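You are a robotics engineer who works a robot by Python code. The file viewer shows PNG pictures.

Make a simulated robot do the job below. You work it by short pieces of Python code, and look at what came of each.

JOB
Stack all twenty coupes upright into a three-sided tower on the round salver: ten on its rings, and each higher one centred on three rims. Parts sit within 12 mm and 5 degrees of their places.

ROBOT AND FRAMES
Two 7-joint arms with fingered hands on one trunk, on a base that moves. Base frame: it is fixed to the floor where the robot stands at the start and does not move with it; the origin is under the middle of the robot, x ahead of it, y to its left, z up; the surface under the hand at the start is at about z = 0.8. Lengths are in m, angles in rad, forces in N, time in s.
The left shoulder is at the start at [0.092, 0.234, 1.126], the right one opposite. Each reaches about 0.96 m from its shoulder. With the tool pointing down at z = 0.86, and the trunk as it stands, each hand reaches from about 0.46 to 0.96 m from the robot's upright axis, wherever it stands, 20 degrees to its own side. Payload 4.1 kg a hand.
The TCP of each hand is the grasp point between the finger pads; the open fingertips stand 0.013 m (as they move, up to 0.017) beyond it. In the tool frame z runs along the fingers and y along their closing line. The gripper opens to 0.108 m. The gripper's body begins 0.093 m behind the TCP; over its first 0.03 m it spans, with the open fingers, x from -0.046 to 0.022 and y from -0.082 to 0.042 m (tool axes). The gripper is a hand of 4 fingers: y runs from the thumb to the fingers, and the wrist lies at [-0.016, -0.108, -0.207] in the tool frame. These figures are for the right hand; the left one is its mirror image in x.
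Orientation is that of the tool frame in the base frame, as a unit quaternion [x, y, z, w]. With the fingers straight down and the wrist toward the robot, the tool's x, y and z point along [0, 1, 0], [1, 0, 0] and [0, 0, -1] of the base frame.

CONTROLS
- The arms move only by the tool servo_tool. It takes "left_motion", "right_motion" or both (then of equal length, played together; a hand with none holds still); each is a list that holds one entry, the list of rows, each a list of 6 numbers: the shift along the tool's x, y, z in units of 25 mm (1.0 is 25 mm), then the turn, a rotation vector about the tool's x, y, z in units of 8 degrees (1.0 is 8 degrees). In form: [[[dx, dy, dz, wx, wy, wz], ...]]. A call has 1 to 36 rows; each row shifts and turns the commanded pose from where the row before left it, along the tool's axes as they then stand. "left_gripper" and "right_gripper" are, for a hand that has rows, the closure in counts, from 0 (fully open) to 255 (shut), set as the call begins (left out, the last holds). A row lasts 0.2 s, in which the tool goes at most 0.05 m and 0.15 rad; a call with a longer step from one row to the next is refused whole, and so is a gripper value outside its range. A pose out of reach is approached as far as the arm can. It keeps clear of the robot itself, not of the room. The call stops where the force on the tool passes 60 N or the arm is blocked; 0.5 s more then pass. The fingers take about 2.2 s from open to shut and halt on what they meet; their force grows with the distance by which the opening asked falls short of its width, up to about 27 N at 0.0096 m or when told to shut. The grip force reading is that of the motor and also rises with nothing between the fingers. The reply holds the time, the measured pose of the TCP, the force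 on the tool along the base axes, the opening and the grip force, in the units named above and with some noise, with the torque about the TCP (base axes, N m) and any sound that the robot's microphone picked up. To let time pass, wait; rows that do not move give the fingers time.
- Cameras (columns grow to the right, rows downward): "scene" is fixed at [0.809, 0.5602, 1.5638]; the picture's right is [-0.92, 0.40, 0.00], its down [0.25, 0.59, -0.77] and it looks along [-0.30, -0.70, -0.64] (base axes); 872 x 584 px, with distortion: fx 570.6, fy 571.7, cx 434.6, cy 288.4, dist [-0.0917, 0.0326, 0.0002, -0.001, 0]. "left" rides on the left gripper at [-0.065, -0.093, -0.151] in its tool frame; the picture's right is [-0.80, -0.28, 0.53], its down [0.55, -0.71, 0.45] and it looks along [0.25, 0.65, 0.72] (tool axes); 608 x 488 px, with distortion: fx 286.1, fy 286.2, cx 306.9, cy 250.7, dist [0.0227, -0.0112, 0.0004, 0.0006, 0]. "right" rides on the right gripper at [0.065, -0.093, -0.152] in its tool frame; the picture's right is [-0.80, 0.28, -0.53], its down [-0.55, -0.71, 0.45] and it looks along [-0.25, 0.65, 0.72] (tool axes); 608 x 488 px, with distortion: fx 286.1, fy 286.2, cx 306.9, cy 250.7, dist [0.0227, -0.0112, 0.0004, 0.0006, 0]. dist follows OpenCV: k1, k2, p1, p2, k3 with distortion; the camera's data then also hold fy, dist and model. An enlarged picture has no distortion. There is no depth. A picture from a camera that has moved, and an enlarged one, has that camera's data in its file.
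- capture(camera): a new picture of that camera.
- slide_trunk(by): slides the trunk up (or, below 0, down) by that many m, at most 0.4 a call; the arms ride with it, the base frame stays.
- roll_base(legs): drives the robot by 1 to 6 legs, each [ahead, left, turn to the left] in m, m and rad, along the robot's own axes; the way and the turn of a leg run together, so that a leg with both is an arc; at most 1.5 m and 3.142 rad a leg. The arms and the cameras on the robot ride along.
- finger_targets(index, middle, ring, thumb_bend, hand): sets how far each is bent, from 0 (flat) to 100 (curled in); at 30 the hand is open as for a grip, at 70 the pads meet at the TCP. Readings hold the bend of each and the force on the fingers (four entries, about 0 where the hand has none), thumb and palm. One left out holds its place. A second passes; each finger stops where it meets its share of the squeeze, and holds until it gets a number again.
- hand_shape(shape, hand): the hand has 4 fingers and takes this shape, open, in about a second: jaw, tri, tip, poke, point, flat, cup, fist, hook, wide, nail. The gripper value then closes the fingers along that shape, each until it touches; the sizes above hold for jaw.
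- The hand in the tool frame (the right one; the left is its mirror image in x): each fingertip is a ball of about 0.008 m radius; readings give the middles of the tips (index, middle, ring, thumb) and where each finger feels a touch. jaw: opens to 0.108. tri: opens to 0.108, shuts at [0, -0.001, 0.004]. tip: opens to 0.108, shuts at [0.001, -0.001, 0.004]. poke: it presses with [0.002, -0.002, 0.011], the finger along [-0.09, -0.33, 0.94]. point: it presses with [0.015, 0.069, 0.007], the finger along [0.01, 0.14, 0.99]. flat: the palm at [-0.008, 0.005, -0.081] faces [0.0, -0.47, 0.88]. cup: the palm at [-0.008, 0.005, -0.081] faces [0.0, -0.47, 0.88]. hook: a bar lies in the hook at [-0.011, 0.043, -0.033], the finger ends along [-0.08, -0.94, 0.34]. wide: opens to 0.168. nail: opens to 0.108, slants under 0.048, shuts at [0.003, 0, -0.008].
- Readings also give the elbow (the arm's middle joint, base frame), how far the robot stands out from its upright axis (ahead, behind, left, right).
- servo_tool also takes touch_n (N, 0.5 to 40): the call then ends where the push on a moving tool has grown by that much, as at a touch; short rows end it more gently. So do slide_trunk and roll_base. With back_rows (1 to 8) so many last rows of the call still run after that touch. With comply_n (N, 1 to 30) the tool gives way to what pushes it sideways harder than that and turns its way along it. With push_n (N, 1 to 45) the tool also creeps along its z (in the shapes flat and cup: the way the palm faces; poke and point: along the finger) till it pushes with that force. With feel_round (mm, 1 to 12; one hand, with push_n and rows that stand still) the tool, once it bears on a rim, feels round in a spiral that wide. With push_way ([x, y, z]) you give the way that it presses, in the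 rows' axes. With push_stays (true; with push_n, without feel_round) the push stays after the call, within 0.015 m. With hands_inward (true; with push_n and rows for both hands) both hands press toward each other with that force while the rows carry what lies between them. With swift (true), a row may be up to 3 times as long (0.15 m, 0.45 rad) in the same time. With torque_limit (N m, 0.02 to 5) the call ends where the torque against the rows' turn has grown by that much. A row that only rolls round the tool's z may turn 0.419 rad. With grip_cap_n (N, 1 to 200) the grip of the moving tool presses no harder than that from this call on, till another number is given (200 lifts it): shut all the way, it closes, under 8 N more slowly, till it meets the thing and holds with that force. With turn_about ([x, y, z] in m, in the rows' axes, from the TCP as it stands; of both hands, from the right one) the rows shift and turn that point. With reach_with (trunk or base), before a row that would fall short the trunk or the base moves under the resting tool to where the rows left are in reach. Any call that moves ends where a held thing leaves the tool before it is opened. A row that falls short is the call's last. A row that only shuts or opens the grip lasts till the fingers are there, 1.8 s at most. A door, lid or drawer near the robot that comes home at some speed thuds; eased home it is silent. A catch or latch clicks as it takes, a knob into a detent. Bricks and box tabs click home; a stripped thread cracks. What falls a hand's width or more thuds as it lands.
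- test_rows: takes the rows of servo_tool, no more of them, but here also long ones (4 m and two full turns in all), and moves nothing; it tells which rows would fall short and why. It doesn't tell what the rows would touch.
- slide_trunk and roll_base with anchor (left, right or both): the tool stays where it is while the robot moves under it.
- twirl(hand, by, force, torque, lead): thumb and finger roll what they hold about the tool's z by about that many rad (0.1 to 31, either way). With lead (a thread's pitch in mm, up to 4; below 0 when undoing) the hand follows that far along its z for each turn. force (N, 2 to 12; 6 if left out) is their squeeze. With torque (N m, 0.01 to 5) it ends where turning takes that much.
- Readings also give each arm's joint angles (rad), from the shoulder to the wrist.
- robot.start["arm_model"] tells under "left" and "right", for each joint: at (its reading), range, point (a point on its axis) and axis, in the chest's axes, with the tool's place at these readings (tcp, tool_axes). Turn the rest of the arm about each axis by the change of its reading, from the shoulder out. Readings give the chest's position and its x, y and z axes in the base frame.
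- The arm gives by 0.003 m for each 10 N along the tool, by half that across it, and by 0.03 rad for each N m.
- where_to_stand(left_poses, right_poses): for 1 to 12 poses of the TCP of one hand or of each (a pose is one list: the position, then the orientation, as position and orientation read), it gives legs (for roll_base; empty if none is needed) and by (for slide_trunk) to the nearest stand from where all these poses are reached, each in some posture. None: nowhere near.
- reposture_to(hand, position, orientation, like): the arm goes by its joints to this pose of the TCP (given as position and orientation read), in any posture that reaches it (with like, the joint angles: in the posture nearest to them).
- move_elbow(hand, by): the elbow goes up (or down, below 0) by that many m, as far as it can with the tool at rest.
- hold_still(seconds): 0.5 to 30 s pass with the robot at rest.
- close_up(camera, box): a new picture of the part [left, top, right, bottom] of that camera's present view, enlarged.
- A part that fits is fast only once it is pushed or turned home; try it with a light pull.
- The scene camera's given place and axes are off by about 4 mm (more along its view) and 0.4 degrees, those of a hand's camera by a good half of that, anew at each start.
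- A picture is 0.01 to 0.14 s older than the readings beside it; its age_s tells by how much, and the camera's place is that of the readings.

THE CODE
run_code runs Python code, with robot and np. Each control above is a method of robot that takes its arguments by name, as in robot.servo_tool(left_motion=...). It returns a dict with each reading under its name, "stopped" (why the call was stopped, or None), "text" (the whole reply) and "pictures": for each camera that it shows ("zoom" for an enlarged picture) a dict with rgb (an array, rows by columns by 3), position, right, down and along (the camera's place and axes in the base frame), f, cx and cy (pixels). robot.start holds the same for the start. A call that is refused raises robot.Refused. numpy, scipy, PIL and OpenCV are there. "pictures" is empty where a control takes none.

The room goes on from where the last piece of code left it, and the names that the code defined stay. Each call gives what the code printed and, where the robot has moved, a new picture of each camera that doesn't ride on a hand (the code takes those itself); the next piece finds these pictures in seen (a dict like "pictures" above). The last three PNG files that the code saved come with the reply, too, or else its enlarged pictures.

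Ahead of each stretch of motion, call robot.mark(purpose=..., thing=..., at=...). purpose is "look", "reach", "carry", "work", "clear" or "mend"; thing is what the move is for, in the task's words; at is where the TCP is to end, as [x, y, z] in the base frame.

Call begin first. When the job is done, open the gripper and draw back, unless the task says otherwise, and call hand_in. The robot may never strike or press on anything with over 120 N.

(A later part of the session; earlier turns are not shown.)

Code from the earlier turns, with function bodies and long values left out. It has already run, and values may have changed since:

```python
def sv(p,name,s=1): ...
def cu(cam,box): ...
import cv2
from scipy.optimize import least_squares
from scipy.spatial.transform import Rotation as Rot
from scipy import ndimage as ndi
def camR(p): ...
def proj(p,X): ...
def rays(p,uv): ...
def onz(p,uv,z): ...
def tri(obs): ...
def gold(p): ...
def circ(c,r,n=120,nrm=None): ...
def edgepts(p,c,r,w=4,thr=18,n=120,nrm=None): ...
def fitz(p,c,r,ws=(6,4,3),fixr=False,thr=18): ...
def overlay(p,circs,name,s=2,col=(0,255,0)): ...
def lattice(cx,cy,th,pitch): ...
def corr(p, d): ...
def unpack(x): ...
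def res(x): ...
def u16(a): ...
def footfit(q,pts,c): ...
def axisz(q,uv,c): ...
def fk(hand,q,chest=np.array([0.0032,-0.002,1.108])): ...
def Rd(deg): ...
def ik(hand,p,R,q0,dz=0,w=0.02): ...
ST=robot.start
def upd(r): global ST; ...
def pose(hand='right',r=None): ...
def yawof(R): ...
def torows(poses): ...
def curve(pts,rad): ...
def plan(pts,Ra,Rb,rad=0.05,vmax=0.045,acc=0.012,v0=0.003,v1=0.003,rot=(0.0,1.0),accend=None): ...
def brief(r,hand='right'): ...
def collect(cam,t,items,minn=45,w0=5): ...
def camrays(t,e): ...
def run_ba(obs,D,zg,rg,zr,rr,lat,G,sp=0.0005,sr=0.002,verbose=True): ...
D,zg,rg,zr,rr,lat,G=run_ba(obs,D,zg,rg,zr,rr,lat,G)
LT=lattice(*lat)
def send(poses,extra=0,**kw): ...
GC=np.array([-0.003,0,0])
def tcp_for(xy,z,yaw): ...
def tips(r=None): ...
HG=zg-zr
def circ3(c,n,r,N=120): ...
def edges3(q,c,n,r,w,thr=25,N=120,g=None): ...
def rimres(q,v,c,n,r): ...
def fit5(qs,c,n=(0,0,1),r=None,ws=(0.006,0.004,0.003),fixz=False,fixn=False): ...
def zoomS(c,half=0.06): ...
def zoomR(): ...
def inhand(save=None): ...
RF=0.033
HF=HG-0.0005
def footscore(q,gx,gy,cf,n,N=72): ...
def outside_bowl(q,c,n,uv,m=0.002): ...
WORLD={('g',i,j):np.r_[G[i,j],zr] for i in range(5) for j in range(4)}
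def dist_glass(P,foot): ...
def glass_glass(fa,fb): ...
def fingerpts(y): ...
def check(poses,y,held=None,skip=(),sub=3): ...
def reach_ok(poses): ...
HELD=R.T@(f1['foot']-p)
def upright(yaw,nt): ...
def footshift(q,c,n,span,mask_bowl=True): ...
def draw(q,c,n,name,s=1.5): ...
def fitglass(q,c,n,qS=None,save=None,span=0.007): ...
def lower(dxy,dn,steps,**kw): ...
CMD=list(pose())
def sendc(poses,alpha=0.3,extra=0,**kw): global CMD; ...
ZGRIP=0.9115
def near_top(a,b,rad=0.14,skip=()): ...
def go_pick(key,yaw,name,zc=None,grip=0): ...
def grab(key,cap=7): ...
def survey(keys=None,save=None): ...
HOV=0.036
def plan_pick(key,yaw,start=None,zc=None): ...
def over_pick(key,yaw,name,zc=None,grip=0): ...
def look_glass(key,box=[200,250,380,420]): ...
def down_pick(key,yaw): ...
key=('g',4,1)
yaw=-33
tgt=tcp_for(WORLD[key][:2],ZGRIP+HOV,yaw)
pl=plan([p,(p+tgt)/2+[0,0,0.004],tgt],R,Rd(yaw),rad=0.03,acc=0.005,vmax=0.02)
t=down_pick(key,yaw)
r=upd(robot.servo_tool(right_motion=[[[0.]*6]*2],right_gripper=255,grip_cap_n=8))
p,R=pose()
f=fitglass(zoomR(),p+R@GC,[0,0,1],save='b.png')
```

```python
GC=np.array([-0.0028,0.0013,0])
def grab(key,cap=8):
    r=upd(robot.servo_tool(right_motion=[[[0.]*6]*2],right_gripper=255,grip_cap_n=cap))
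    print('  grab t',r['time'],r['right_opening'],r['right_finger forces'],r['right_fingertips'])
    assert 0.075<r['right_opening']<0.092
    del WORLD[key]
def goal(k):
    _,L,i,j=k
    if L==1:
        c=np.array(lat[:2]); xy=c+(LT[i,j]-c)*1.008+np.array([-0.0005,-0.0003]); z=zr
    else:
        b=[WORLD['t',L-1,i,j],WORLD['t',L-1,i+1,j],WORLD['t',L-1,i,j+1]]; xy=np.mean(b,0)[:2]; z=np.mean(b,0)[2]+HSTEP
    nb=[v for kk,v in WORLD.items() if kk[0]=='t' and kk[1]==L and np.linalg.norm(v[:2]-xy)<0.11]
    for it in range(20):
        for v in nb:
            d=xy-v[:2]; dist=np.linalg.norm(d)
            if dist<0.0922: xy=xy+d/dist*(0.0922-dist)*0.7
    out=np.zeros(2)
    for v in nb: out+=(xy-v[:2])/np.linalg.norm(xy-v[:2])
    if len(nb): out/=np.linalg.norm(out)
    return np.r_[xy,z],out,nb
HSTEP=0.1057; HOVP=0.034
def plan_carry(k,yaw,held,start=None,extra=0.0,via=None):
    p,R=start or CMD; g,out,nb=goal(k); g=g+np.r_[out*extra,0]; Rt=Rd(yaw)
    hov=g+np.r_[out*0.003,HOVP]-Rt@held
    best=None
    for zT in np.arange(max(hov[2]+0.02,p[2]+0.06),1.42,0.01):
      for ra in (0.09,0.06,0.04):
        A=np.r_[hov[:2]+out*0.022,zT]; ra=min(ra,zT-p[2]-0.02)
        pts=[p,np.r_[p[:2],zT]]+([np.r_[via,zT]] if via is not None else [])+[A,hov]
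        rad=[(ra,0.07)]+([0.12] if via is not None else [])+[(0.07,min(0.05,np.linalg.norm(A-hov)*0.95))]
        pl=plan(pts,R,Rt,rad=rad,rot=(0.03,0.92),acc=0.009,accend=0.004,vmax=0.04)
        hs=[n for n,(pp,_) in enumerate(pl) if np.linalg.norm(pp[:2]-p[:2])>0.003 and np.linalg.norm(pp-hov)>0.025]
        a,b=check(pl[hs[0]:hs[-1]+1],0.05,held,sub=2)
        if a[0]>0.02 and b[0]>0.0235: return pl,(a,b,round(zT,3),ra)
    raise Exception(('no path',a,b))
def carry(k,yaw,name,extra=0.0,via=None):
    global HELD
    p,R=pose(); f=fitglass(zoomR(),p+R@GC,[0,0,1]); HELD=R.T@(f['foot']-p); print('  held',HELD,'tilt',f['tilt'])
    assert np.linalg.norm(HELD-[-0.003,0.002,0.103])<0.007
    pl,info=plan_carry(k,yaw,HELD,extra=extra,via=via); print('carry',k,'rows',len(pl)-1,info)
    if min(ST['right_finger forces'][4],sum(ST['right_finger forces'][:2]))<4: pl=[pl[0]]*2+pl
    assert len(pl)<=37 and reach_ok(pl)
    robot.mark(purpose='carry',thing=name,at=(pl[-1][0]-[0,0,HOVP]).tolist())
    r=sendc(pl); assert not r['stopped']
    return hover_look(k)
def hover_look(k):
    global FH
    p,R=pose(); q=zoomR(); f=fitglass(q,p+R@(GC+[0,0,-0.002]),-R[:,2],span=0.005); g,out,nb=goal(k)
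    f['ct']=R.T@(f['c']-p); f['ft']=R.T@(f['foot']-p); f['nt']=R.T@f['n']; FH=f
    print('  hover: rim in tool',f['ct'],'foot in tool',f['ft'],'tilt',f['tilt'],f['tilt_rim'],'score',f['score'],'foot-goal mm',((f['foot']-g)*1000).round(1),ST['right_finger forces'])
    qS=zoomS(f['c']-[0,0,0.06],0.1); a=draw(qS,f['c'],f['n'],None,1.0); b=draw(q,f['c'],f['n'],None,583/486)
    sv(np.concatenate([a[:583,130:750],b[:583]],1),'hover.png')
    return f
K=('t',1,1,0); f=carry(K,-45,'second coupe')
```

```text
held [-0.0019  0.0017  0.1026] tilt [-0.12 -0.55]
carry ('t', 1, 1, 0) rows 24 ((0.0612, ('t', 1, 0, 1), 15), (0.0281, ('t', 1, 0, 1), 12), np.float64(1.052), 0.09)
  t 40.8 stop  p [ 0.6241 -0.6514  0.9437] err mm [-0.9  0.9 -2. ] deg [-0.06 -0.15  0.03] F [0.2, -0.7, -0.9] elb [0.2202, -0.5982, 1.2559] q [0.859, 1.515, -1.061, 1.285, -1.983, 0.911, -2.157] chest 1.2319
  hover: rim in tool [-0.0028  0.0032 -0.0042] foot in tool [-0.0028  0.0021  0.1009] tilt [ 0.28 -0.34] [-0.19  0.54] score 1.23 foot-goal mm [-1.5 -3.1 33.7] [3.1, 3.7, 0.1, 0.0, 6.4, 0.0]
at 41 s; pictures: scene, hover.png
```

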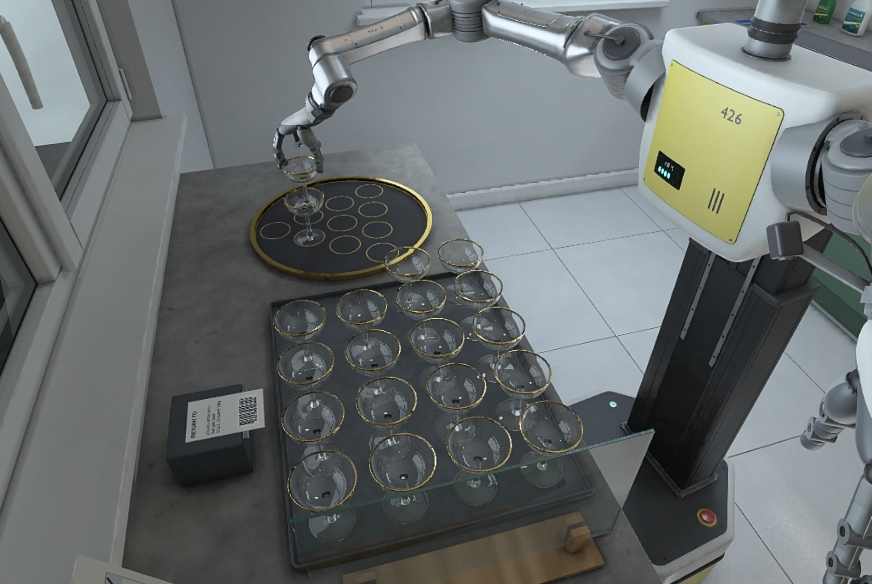

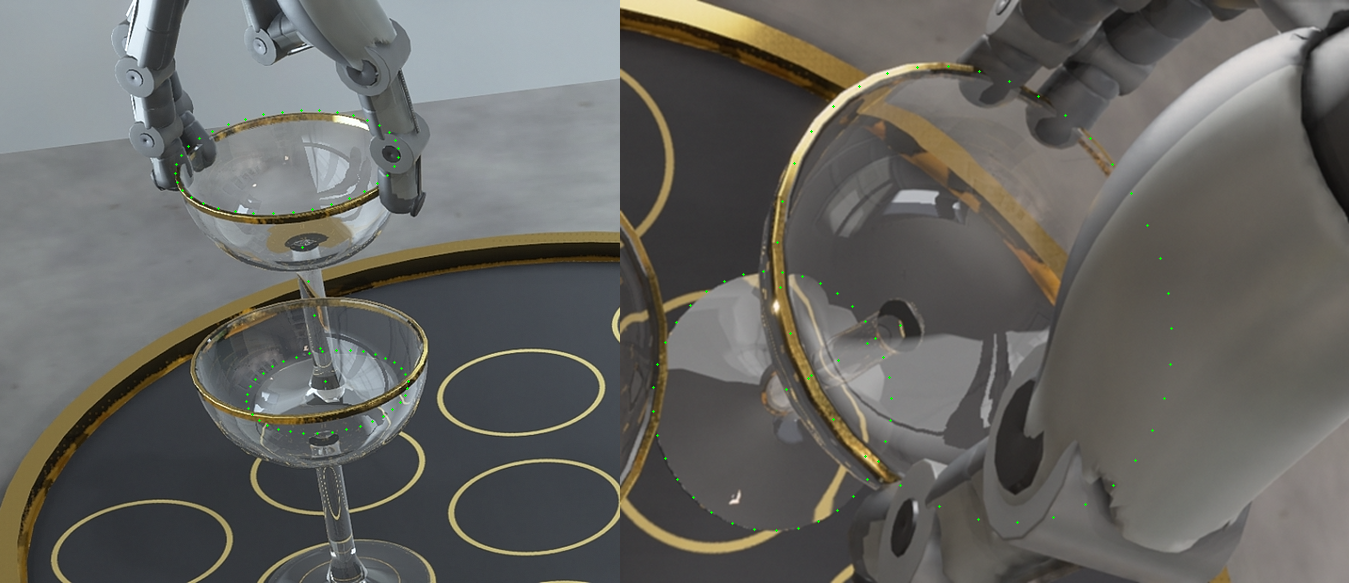

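```python
def set_down(k,extra=0.0,ft=None,zguess=None):
    g,out,nb=goal(k); g=g+np.r_[out*extra,0]; p,R=CMD; f=FH
    ft=f['ft'].copy() if ft is None else np.array(ft)
    # part of the lean is taken out on the way down
    n=R@f['nt']; dn=np.cross(n,[0,0,1.])*0.5
    if np.linalg.norm(dn)<np.radians(0.3): dn*=0
    Rt=Rot.from_rotvec(dn).as_matrix()@R
    ftz=0.5*(ft[2]+HELD[2]); tgt=g-Rt@np.r_[ft[:2],ftz]
    if zguess: tgt[2]=zguess
    z1=tgt[2]+0.003; n1=max(1,int(np.ceil((p[2]-z1)/0.005))); pl=[(p,R)]
    for i in range(1,n1+1):
        u=min(1,i/max(1,n1-1)); pl.append((np.r_[p[:2]+(tgt-p)[:2]*u,p[2]+(z1-p[2])*i/n1],Rot.from_rotvec(dn*min(1,i/3)).as_matrix()@R))
    for i in range(1,10): pl.append((np.r_[tgt[:2],z1-0.001*i],Rt))
    print('  clear',check(pl[:n1+2],0.05,np.r_[ft[:2],ftz],sub=1),'expect z',round(tgt[2],4))
    r=sendc(pl,touch_n=2)
    p,R=pose(); q=zoomR(); f=fitglass(q,p+R@f['ct'],[0,0,1],span=0.004)
    print('  down: foot-goal mm',((f['foot']-g)*1000).round(1),'rim-goal',((f['c']-g)[:2]*1000).round(1),'tilt',f['tilt'],r['right_finger forces'],'z-expect mm',round((p[2]-tgt[2])*1000,1))
    qS=zoomS(f['c']-[0,0,0.06],0.1); a=draw(qS,f['c'],f['n'],None,1.0); b=draw(q,f['c'],f['n'],None,583/486)
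    sv(np.concatenate([a[:583,130:750],b[:583]],1),'down.png')
    ok=bool(r['stopped']) and 'as was asked' in r['stopped'] and abs(p[2]-tgt[2])<0.003 and np.abs(f['tilt']).max()<2 and np.linalg.norm((f['foot']-g)[:2])<0.004
    print('  ok',ok); return ok
def release(k,name,grip=0):
    p,R=pose(); robot.mark(purpose='clear',thing=name,at=(p+[0,0,0.04]).tolist())
    r=upd(robot.servo_tool(right_motion=[[[0.]*6]],right_gripper=grip))
    g,out,nb=goal(k); q=zoomR(); p,R=pose(); f=fit5([q],p+R@FH['ct'],fixn=True,ws=(0.006,0.004,0.0025))
    c=np.r_[f['c'][:2],g[2]+HG]; fs=fit5([zoomS(c)],c,fixz=True,fixn=True,ws=(0.004,0.003,0.0025))
    WORLD[k]=np.r_[0.5*(f['c'][:2]+fs['c'][:2]) if np.linalg.norm(f['c'][:2]-fs['c'][:2])<0.003 else f['c'][:2],g[2]]
    print('  released t',r['time'],r['right_opening'],r['right_finger forces'],'hand cam-goal',((f['c']-g-[0,0,HG])*1000).round(1),'scene-goal',((fs['c']-g)[:2]*1000).round(1),'in tool',R.T@(f['c']-p),'nb dist',[round(float(np.linalg.norm(v[:2]-WORLD[k][:2])),4) for v in nb])
    assert max(r['right_finger forces'])<0.4
ok=set_down(K)
```

```text
clear ((0.0277, ('t', 1, 0, 1), 5), (0.004, ('t', 1, 0, 1), 7)) expect z 0.9108
  t 43.4 stop stopped in row 11 (right hand): the force on the tool changed by as mu p [ 0.6257 -0.6485  0.9109] err mm [-0.1 -0.1  6.1] deg [-0.04 -0.1   0.02] F [0.3, -0.5, 0.4] elb [0.2243, -0.5938, 1.241] q [0.831, 1.475, -1.075, 1.269, -2.025, 0.874, -2.115] chest 1.2319
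  down: foot-goal mm [0.6 1.8 1.8] rim-goal [-0.8  1.2] tilt [-0.79 -0.32] [2.8, 3.5, 0.1, 0.0, 6.3, 0.0] z-expect mm 0.1
  ok True
at 43 s; pictures: scene, down.png
```

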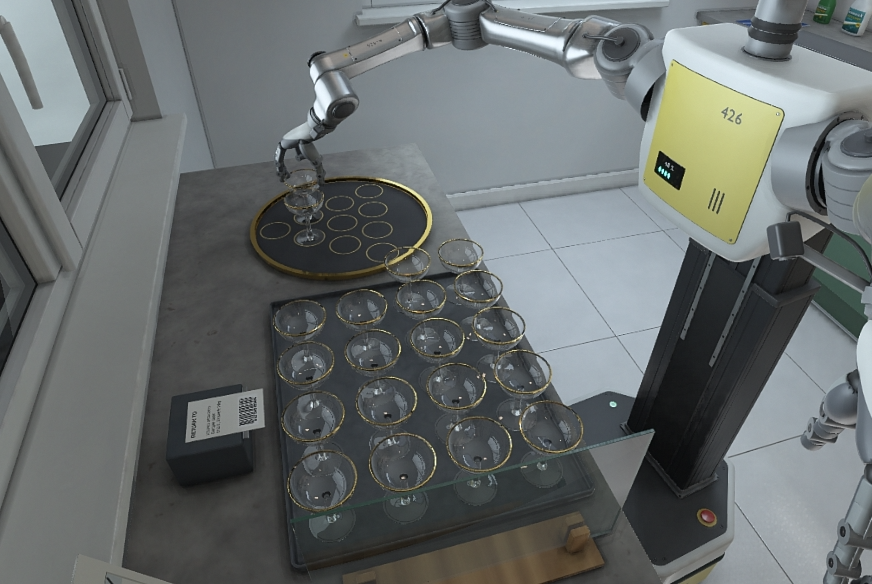

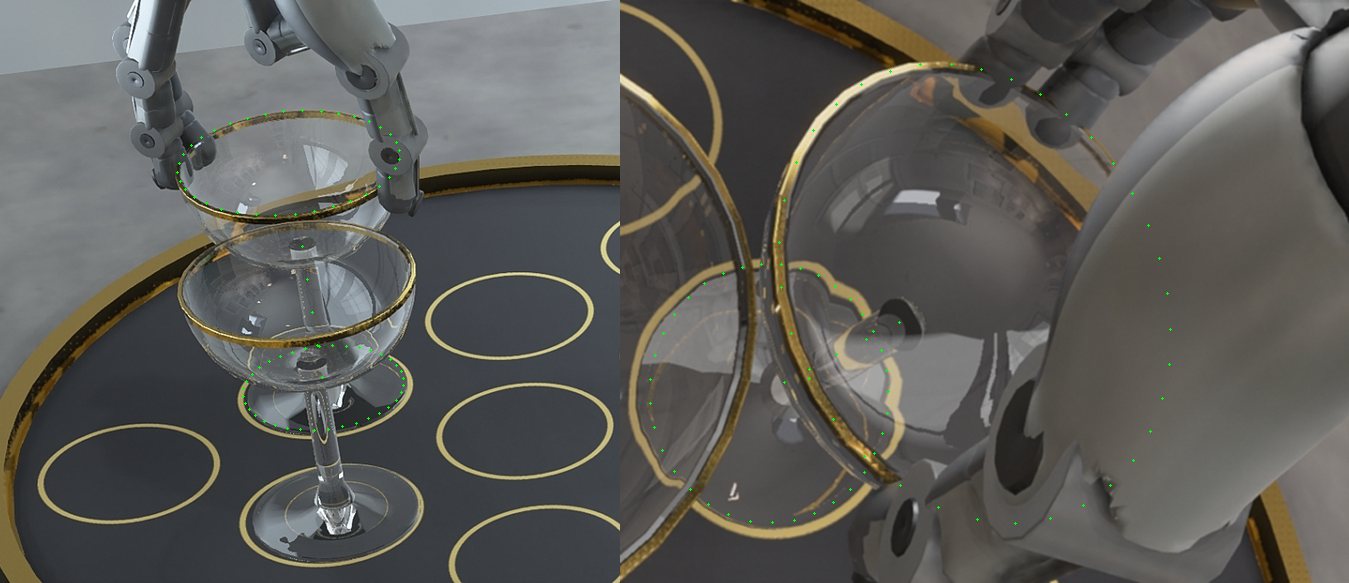

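```python
release(K,'second coupe')
key=('g',4,2); yaw=-55
over_pick(key,yaw,'third coupe'); survey()
t=down_pick(key,yaw)
if np.abs(t[:2]-GC[:2]).max()<0.003: grab(key)
sv(zoomR(),'b.png')
```

```text
released t 45.1 0.1045 [0.0, 0.1, 0.1, 0.1, 0.0, 0.0] hand cam-goal [-1.2  1.6  2.4] scene-goal [-0.8  1.7] in tool [-0.0024  0.0001 -0.006 ] nb dist [0.0908]
pick ('g', 4, 2) rows 18 transit (0.0442, ('t', 1, 1, 0), 0)
  t 49.6 stop  p [ 0.5179 -0.2512  0.9511] err mm [1.9 1.1 3.6] deg [ 0.    0.   -0.09] F [0.6, 0.4, 0.4] elb [0.3802, -0.4863, 1.2499] q [1.288, 1.061, -1.36, 2.098, -2.161, 1.812, -0.892] chest 1.2371
('t', 1, 0, 1) (array([ 0.6428, -0.5614,  0.9142]), array([-0.8,  0.1]), [91], 45)
('t', 1, 1, 0) (array([ 0.6244, -0.6526,  0.9142]), array([ 0.1, -2.4]), [93], 53)
  seen vs map mm [ 1.  -0.7 -0.3] [71] 65
  t 51.6 stop  p [ 0.5187 -0.2537  0.9138] err mm [ 2.2 -1.1  2.3] deg [ 0.   -0.   -0.09] F [-0.6, -0.1, 0.1] elb [0.3812, -0.4841, 1.2287] q [1.236, 1.03, -1.396, 2.07, -2.231, 1.775, -0.873] chest 1.2371
  glass in tool [-0.0041 -0.0016 -0.0008] tilt [-0.15  0.13] vs map [-0.1  0.2  0.4] 1.49 57 clear (0.0226, ('g', 4, 3), 6)
  grab t 53.1 0.0893 [0.7, 4.1, 0.1, 0.0, 5.1, 0.0] [[0.009, 0.0565, 0.0056], [-0.0091, 0.0531, 0.0042], [-0.0273, -0.0079, -0.0627], [-0.0054, -0.0442, 0.0034]]
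at 53 s; pictures: scene, b.png
```

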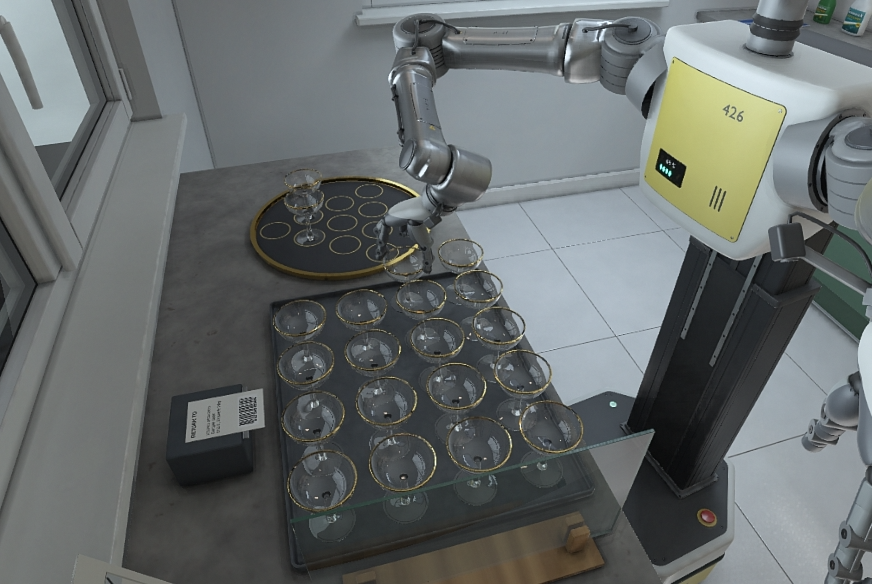

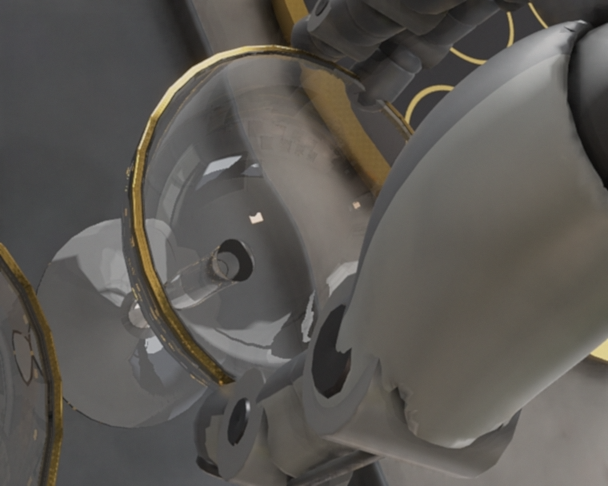

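```python
print(ST['text'][ST['text'].find('right_position'):])
p,R=pose(); f=fitglass(zoomR(),p+R@np.array([-0.003,0.005,0]),[0,0,1],save='b.png'); print(f,R.T@(f['c']-p),R.T@(f['foot']-p),G[4,2])
qS=zoomS(f['c']-[0,0,0.03],0.08); draw(qS,f['c'],f['n'],'a.png')
```

```text
right_position: [0.5186, -0.2537, 0.9137]
right_orientation: [0.954, 0.3, 0.0, 0.0]
right_contact_force: [-0.1, 0.2, 0.2]
right_mean force: [0.08, 0.04, 0.01]
right_wrist_torque: [0.01, 0.0, -0.01]
right_opening: 0.0893
right_gripper_force: 8.4
right_shape: tri
right_bend: [33.0, 36.0, 97.0, 41.0]
right_finger forces: [0.7, 4.1, 0.1, 0.0, 5.1, 0.0]
right_fingertips: [[0.009, 0.0565, 0.0056], [-0.0091, 0.0531, 0.0042], [-0.0273, -0.0079, -0.0627], [-0.0054, -0.0442, 0.0034]]
right_touch: [[0.0086, 0.048, 0.0009], [-0.0103, 0.0482, 0.0025], -, [-0.0053, -0.0378, 0.0009]]
right_joint angles: [1.234, 1.03, -1.396, 2.07, -2.232, 1.773, -0.873]
right_elbow: [0.3798, -0.4851, 1.228]
right joints allow a turn about the tool's z of: [4.363, -1.571]
trunk travel left (down, up): [-0.744, 0.196]
robot x, y, heading: [-0.0007, 0.0005, 0.005]
stands out: [0.569, 0.289, 0.68, 0.558]
chest position: [0.0035, 0.0007, 1.237]
chest axes: [[1.0, 0.0, -0.0031], [0.0, 1.0, -0.0008], [0.0031, 0.0008, 1.0]]
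{'c': array([ 0.518 , -0.2588,  0.9146]), 'n': array([0.001 , 0.0004, 1.    ]), 'foot': array([ 0.5179, -0.2588,  0.8094]), 'score': 1.72, 'nR': 53, 'rimmed': 9e-05, 'tilt': array([0.06, 0.02]), 'tilt_rim': array([-0.66,  0.56])} [-0.0034  0.0038 -0.0009] [-0.0035  0.0038  0.1043] [ 0.5145 -0.255 ]
at 53 s; pictures: b.png, a.png
```

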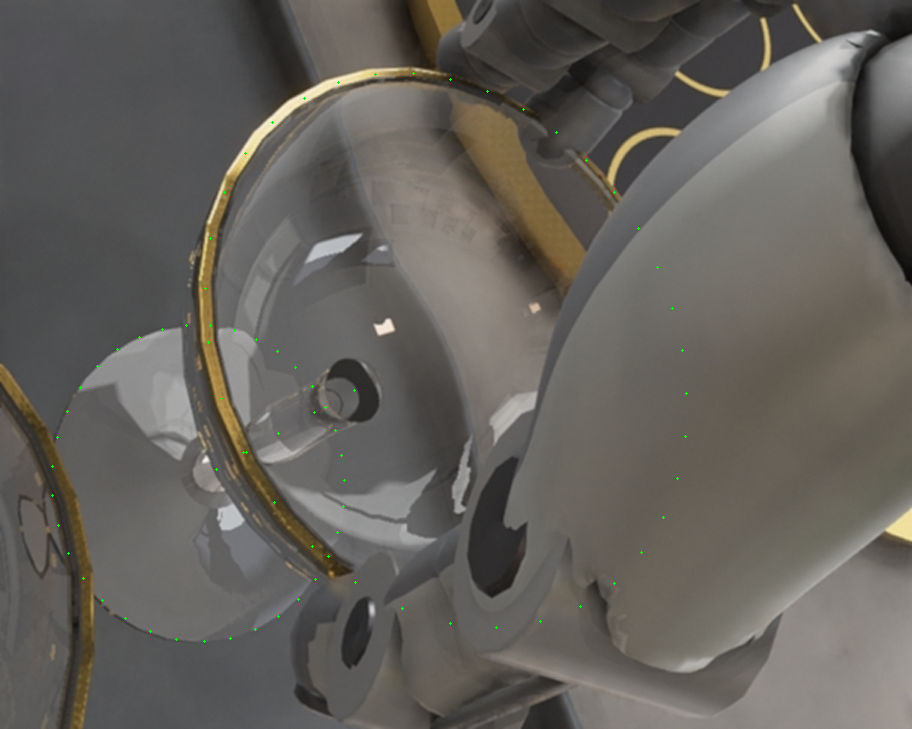

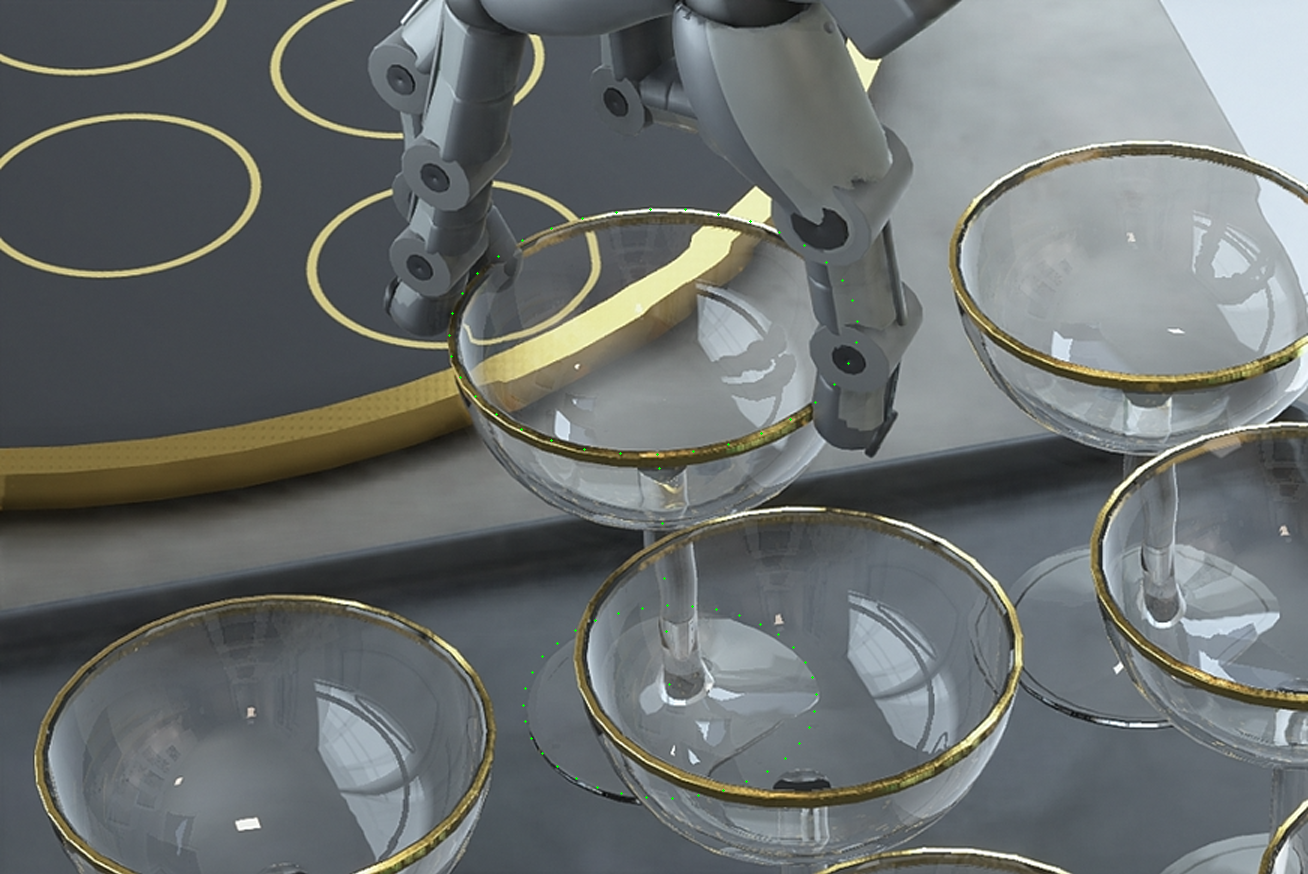

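```python
r=upd(robot.servo_tool(right_motion=[[[0.]*6]*2],right_gripper=255,grip_cap_n=9)); print(r['time'],r.get('right_finger forces'),r.get('right_gripper_force'),r.get('right_opening'),r.get('right_fingertips'),r.get('right_touch'),r['right_mean force'])
p,R=pose(); f=fitglass(zoomR(),p+R@np.array([-0.003,0.004,0]),[0,0,1],save='b.png'); print(f,R.T@(f['c']-p),R.T@(f['foot']-p))
```

```text
54.0 [1.3, 5.1, 0.0, 0.0, 6.4, 0.1] 8.1 0.0878 [[0.0093, 0.0547, 0.0055], [-0.0088, 0.052, 0.0045], [-0.0267, -0.0056, -0.0697], [-0.0054, -0.0442, 0.0034]] [[0.0075, 0.047, 0.0014], [-0.0097, 0.0462, 0.0035], None, [-0.0049, -0.0389, 0.0012]] [0.12, 0.0, 0.0]
{'c': array([ 0.518 , -0.2585,  0.9148]), 'n': array([ 0.0026, -0.0009,  1.    ]), 'foot': array([ 0.5177, -0.2584,  0.8096]), 'score': 1.71, 'nR': 53, 'rimmed': 0.0001, 'tilt': array([ 0.15, -0.05]), 'tilt_rim': array([-0.69,  0.52])} [-0.0033  0.0034 -0.0012] [-0.0034  0.003   0.104 ]
at 54 s; pictures: scene, b.png
```

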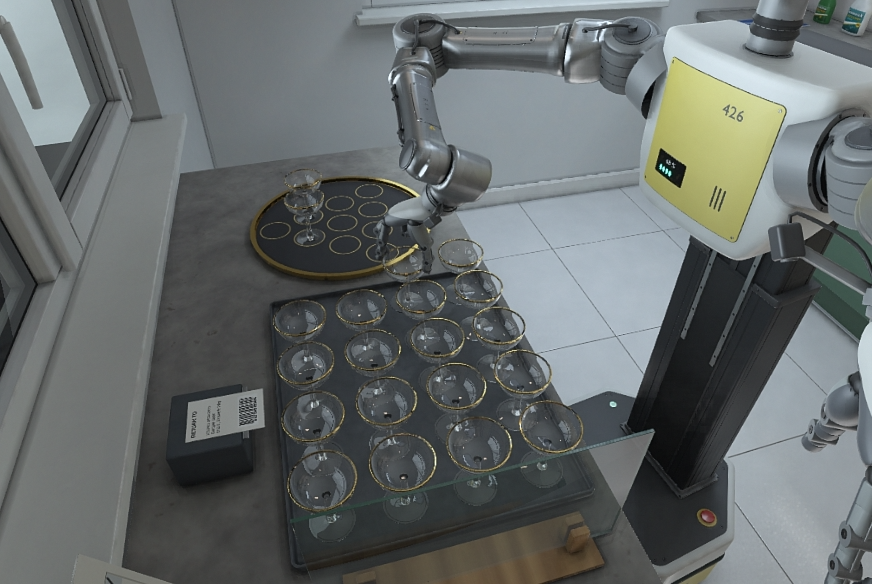

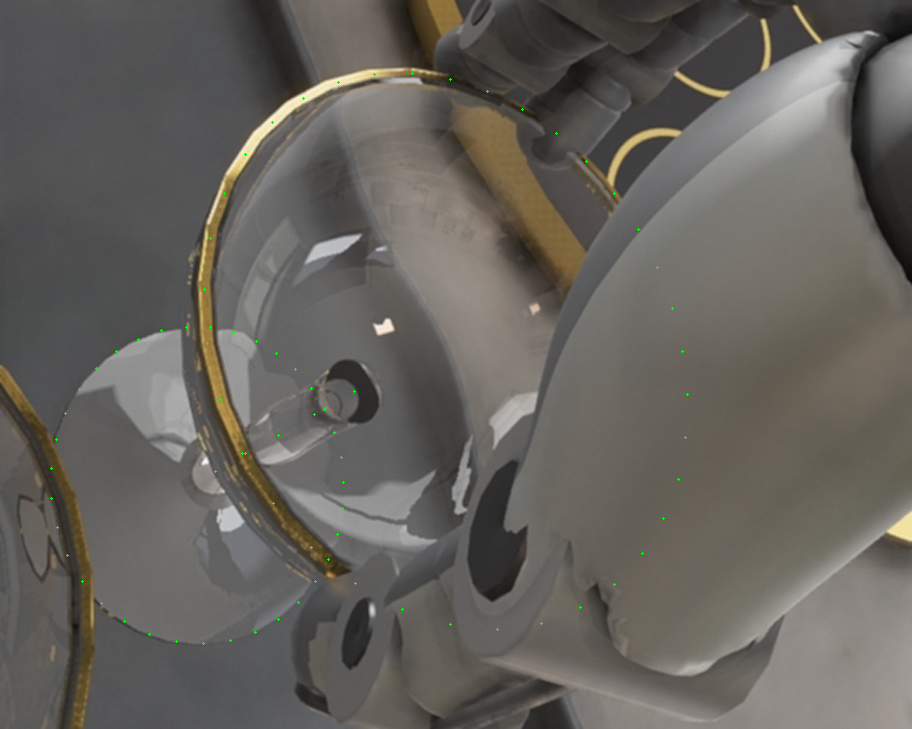

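```python
qS=zoomS(np.r_[0.635,-0.6,0.88],0.1)
im=cv2.resize(qS['rgb'],None,fx=1.7,fy=1.7,interpolation=cv2.INTER_CUBIC).copy()
for k in [k for k in WORLD if k[0]=='t']:
    for u in (np.r_[proj(qS,circ3(WORLD[k]+[0,0,HG],[0,0,1],rg,48)),proj(qS,circ3(WORLD[k],[0,0,1],RF,36))]+.5)*1.7-.5: cv2.circle(im,(int(round(u[0])),int(round(u[1]))),1,(0,255,0),-1)
    print(k,WORLD[k],LT[k[2:]])
sv(im,'a.png')
```

```text
('t', 1, 0, 1) [ 0.6436 -0.5615  0.8091] [ 0.6445 -0.5607]
('t', 1, 1, 0) [ 0.6244 -0.6502  0.8091] [ 0.6255 -0.6505]
at 54 s; pictures: a.png
```

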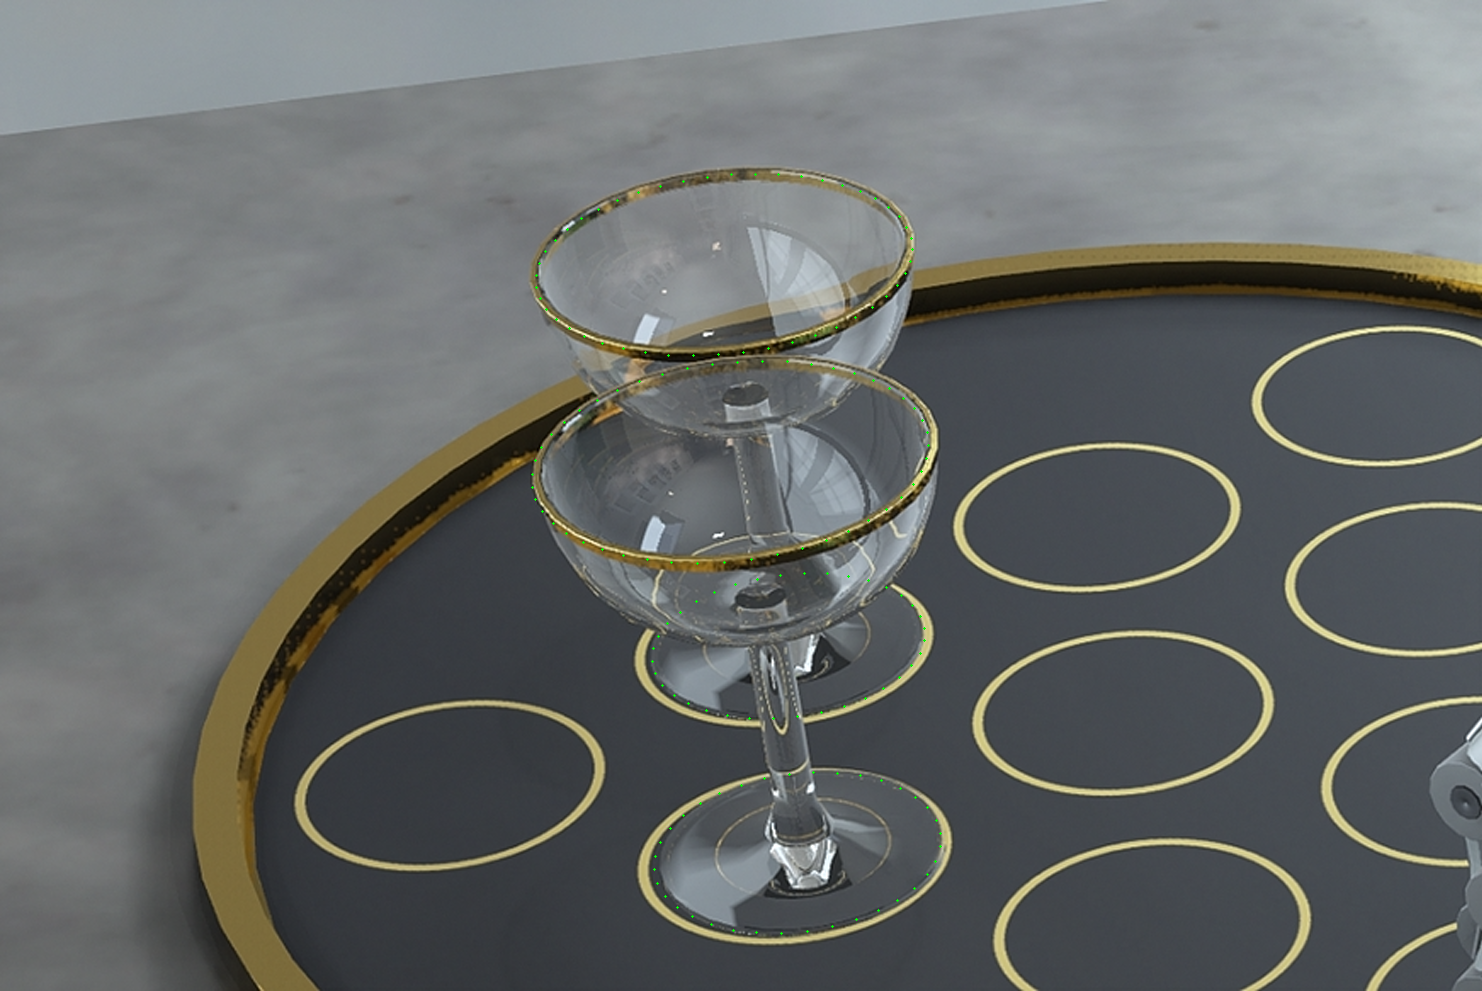

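```python
WORLD['t',1,0,1][:2]=[0.6431,-0.5618]; WORLD['t',1,1,0][:2]=[0.6243,-0.6509]
def grab(key,cap=7.5):
    r=upd(robot.servo_tool(right_motion=[[[0.]*6]*4],right_gripper=255,grip_cap_n=cap))
    print('  grab t',r['time'],r['right_opening'],r['right_finger forces'],r['right_fingertips'])
    assert 0.075<r['right_opening']<0.092
    del WORLD[key]
K=('t',1,1,1); f=carry(K,-100,'third coupe')
```

```text
held [-0.0034  0.0029  0.1039] tilt [ 0.16 -0.08]
carry ('t', 1, 1, 1) rows 18 ((0.0416, ('g', 4, 3), 0), (0.0359, ('g', 4, 3), 0), np.float64(0.972), np.float64(0.03999999999999994))
  t 58.9 stop  p [ 0.5562 -0.5868  0.9475] err mm [ 0.  -0.   0.5] deg [ 0.22 -0.13  0.02] F [-0.9, 0.3, -1.5] elb [0.2592, -0.5806, 1.2719] q [1.124, 1.45, -1.316, 1.478, -2.019, 1.606, -1.072] chest 1.229
  hover: rim in tool [-0.005   0.0092  0.0076] foot in tool [-0.0001  0.0102  0.1126] tilt [-2.68  0.77] [-3.43  2.13] score 0.37 foot-goal mm [-0.6 -6.7 25.8] [1.2, 6.3, 0.0, 0.1, 7.2, 0.0]
at 59 s; pictures: scene, hover.png
```

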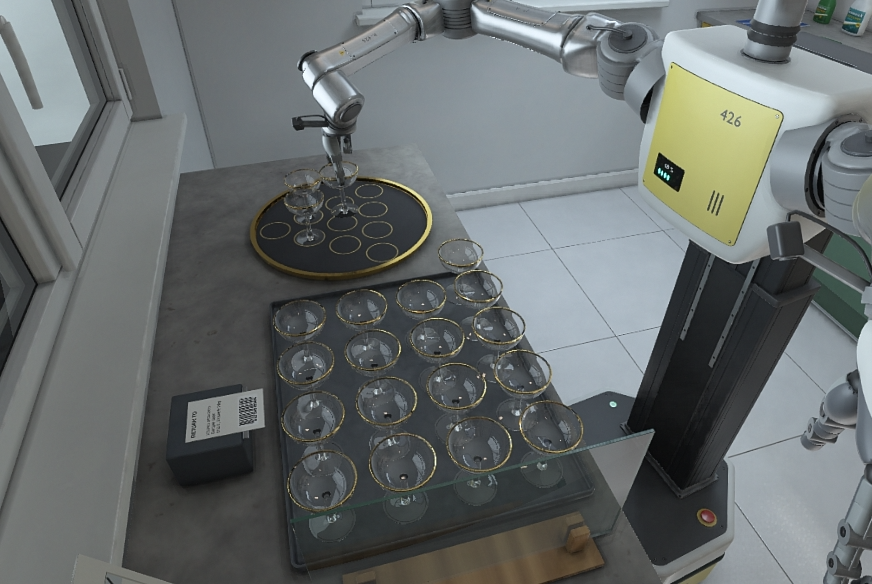

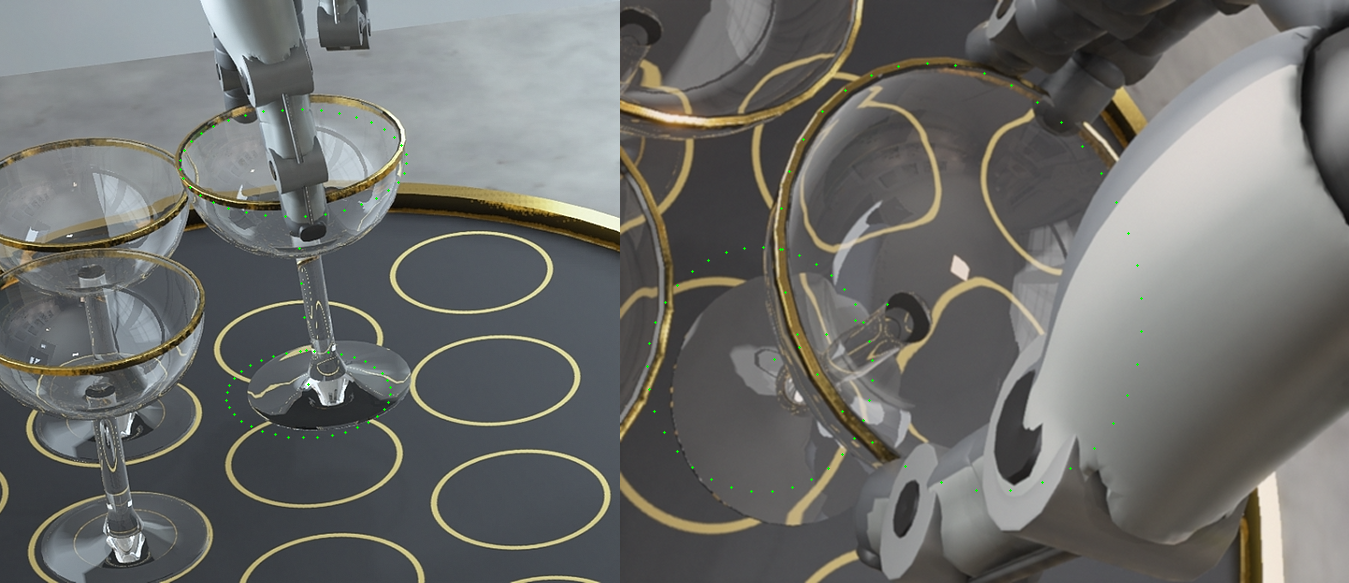

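```python
def fitglass(q,c,n,qS=None,save=None,span=0.008,sz=0.0012):
    c0=np.array(c,float); n0=np.array(n,float)/n[2]; c=c0.copy(); n=n0/np.linalg.norm(n0)
    g=ndi.gaussian_filter(gold(q),0.8); pxm=q['f']/((c-q['position'])@q['along'])
    vF=None; vS=None
    def solve(c,n,vR,vF,vS,st):
        def ff(x):
            nn=np.r_[x[3:5],1]; nn/=np.linalg.norm(nn)
            e=rimres(q,vR,x[:3],nn,rg)/0.00025
            if vF is not None: e=np.r_[e,rimres(q,vF,x[:3]-nn*HF,nn,RF)/0.0006]
            if vS is not None: e=np.r_[e,rimres(qS,vS,x[:3],nn,rg)/0.002]
            return np.r_[np.sign(e)*np.sqrt(np.log1p(e*e))*0.5,(x[2]-c0[2])/sz,(x[3:5]-n0[:2])/np.radians(st)]
        s=least_squares(ff,np.r_[c,n[:2]/n[2]],x_scale=[1e-3]*3+[1e-2]*2)
        nn=np.r_[s.x[3:5],1]; return s.x[:3],nn/np.linalg.norm(nn)
    for w in (0.006,0.004,0.003):
        e=edges3(q,c,n,rg,w*pxm,g=g)
        if len(e)<15: raise Exception('no rim')
        vR=rays(q,e); c,n=solve(c,n,vR,None,None,0.3 if w>0.005 else 0.7)
    tr=np.degrees(n[:2]).round(2)
    fuv,score=footshift(q,c,n,span); vF=rays(q,fuv)
    if qS is not None:
        e=edges3(qS,c,n,rg,0.004*qS['f']/((c-qS['position'])@qS['along'])); vS=rays(qS,e) if len(e)>15 else None
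    # start the joint fit from the lean that the foot shows
    d=onz(q,fuv,(c-n*HF)[2]).mean(0)-onz(q,proj(q,circ3(c-n*HF,n,RF,120))[outside_bowl(q,c,n,proj(q,circ3(c-n*HF,n,RF,120)),0.003)],(c-n*HF)[2]).mean(0)
    n=n-d/HF; n/=np.linalg.norm(n)
    c,n=solve(c,n,vR,vF,vS,3.0)
    if save: draw(q,c,n,save)
    return dict(c=c,n=n,foot=c-n*HG,score=round(score,2),nR=len(vR),rimmed=round(float(np.median(abs(rimres(q,vR,c,n,rg)))),5),tilt=np.degrees(n[:2]).round(2),tilt_rim=tr)
HELDC=np.array([-0.0033,0.0034,-0.0012])
def hover_look(k):
    global FH
    p,R=pose(); q=zoomR(); f=fitglass(q,p+R@HELDC,-R[:,2]); g,out,nb=goal(k)
    f['ct']=R.T@(f['c']-p); f['ft']=R.T@(f['foot']-p); f['nt']=R.T@f['n']; FH=f
    print('  hover: rim in tool',f['ct'],'foot in tool',f['ft'],'tilt',f['tilt'],f['tilt_rim'],'score',f['score'],f['rimmed'],'foot-goal mm',((f['foot']-g)*1000).round(1),ST['right_finger forces'])
    qS=zoomS(f['c']-[0,0,0.06],0.1); a=draw(qS,f['c'],f['n'],None,1.0); b=draw(q,f['c'],f['n'],None,583/486)
    sv(np.concatenate([a[:583,130:750],b[:583]],1),'hover.png')
    return f
def carry(k,yaw,name,extra=0.0,via=None):
    global HELD,HELDC
    p,R=pose(); f=fitglass(zoomR(),np.r_[(p+R@GC)[:2],zg],[0,0,1],span=0.004); HELD=R.T@(f['foot']-p); HELDC=R.T@(f['c']-p); print('  held',HELD,'tilt',f['tilt'])
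    assert np.linalg.norm(HELD-[-0.003,0.002,0.103])<0.007
    pl,info=plan_carry(k,yaw,HELD,extra=extra,via=via); print('carry',k,'rows',len(pl)-1,info)
    if min(ST['right_finger forces'][4],sum(ST['right_finger forces'][:2]))<4: pl=[pl[0]]*2+pl
    assert len(pl)<=37 and reach_ok(pl)
    robot.mark(purpose='carry',thing=name,at=(pl[-1][0]-[0,0,HOVP]).tolist())
    r=sendc(pl); assert not r['stopped']
    return hover_look(k)
f=hover_look(K)
```

```text
hover: rim in tool [-0.0042  0.0053 -0.0013] foot in tool [-0.0084  0.0041  0.1038] tilt [ 1.98 -1.25] [ 0.24 -0.65] score 1.32 0.00014 foot-goal mm [-7.7  0.7 34.6] [1.2, 6.3, 0.0, 0.1, 7.2, 0.0]
at 59 s; pictures: hover.png
```

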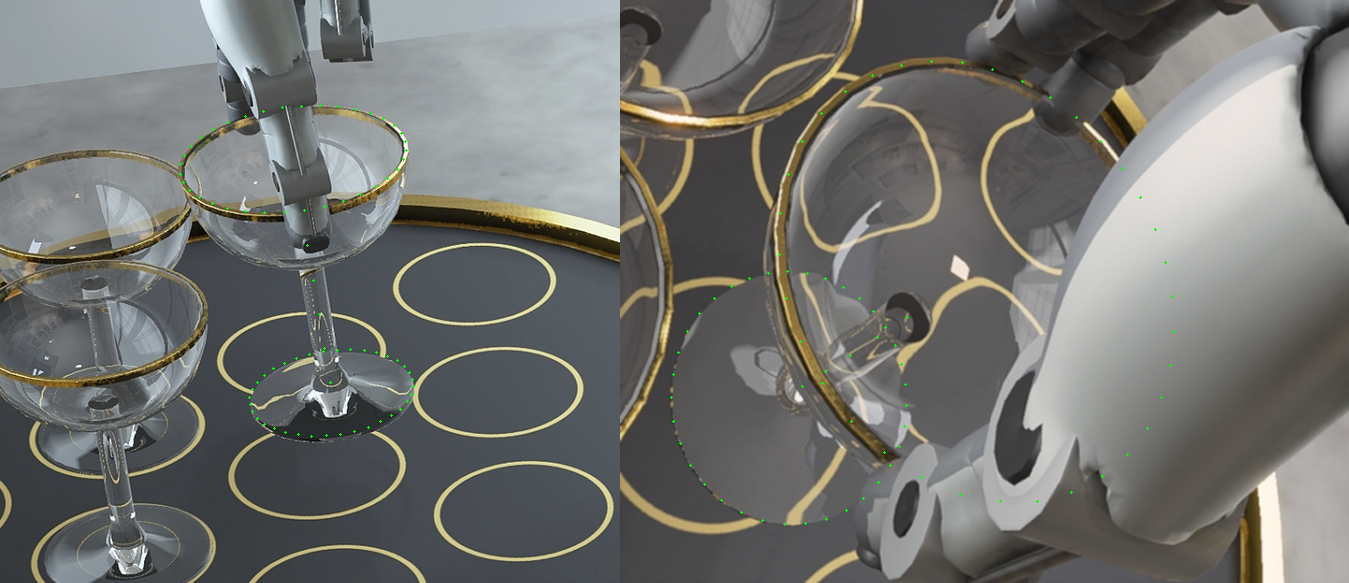

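```python
def straighten(k,h=0.014,extra=0.0):
    global HELDC,HELD
    g,out,nb=goal(k); p,R=CMD; f=FH; dn=np.cross(R@f['nt'],[0,0,1.]); Rt=Rot.from_rotvec(dn).as_matrix()@R
    tgt=g+np.r_[out*(0.0015+extra),h]-Rt@f['ft']; n1=max(3,int(np.ceil((p[2]-tgt[2])/0.006)))
    pl=[(p+(tgt-p)*i/n1,Rot.from_rotvec(dn*i/n1).as_matrix()@R) for i in range(n1+1)]
    r=sendc(pl); HELDC=f['ct']; HELD=f['ft']; return hover_look(k)
f=straighten(K)
```

```text
t 60.2 stop  p [ 0.5586 -0.5853  0.9269] err mm [-0.3 -0.4 -0.1] deg [ 0.38 -0.02 -0.1 ] F [0.5, 0.2, -1.5] elb [0.263, -0.5774, 1.2638] q [1.094, 1.431, -1.323, 1.489, -2.054, 1.566, -1.012] chest 1.229
  hover: rim in tool [-0.0028  0.0037 -0.0014] foot in tool [-0.0072  0.0024  0.1036] tilt [ 0.09 -0.46] [-2.3  0.1] score 0.83 0.00013 foot-goal mm [-0.2  2.1 14. ] [1.0, 6.2, 0.0, 0.0, 7.0, 0.0]
at 60 s; pictures: scene, hover.png
```

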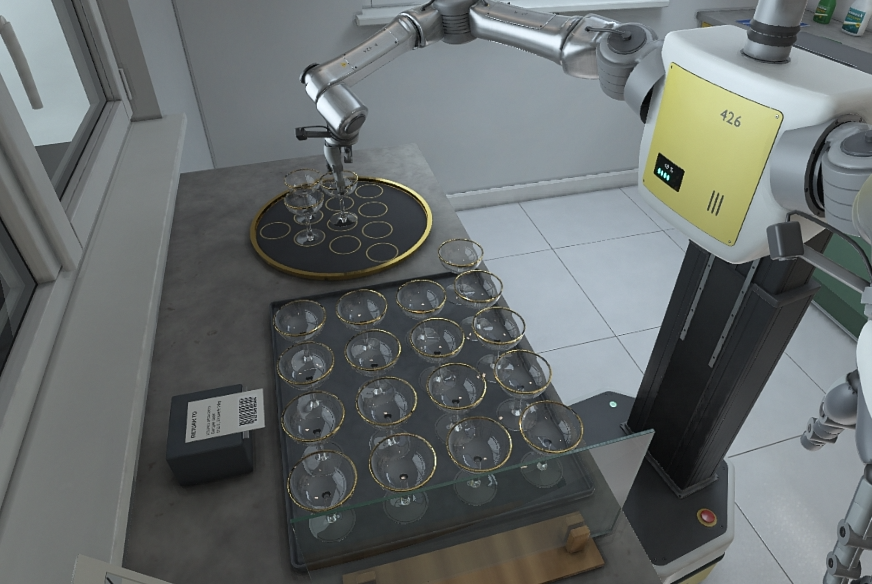

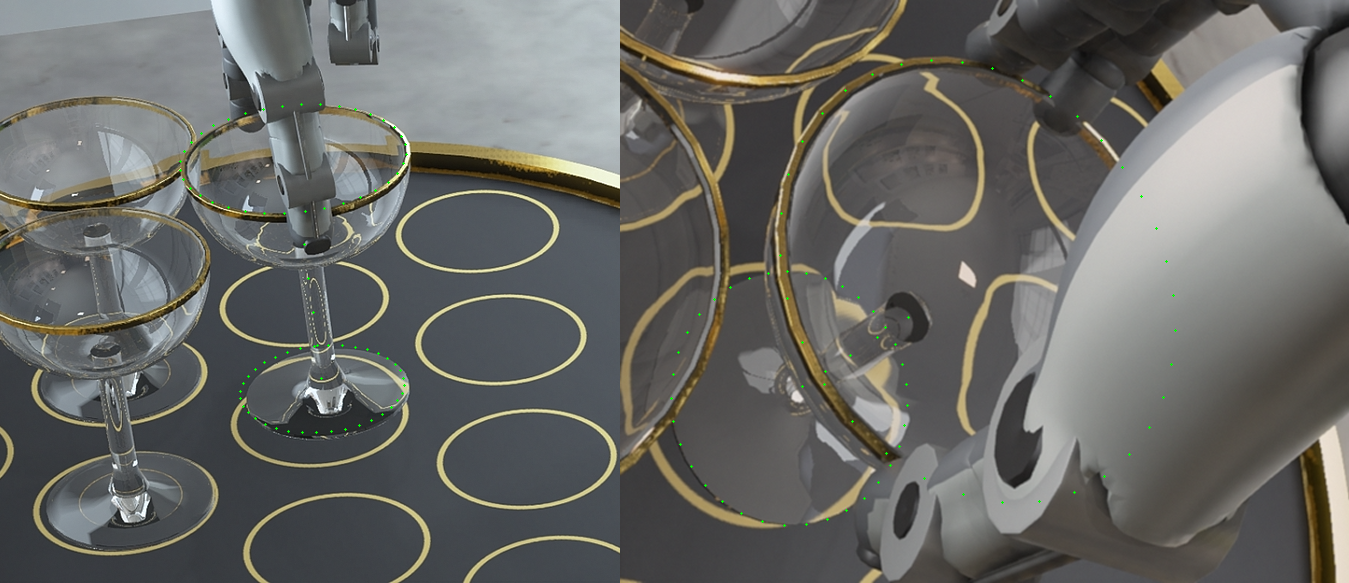

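```python
ok=set_down(K,ft=[-0.0078,0.0033,0.1037])
if ok: release(K,'third coupe')
```

```text
clear ((0.012, ('t', 1, 1, 0), 1), (0.004, ('t', 1, 0, 1), 3)) expect z 0.913
  t 62.3 stop stopped in row 8 (right hand): the force on the tool changed by as muc p [ 0.5602 -0.5867  0.9149] err mm [ 0.6 -0.6  7.9] deg [ 0.06  0.24 -0.07] F [0.2, -0.2, 0.3] elb [0.2683, -0.5742, 1.2622] q [1.115, 1.414, -1.384, 1.466, -2.046, 1.527, -0.997] chest 1.229
  down: foot-goal mm [ 4.6 -2.1  1. ] rim-goal [ 1.5 -0.6] tilt [-1.65  0.83] [0.8, 6.1, 0.0, 0.1, 7.1, 0.0] z-expect mm 1.9
  ok False
at 62 s; pictures: scene, down.png
```

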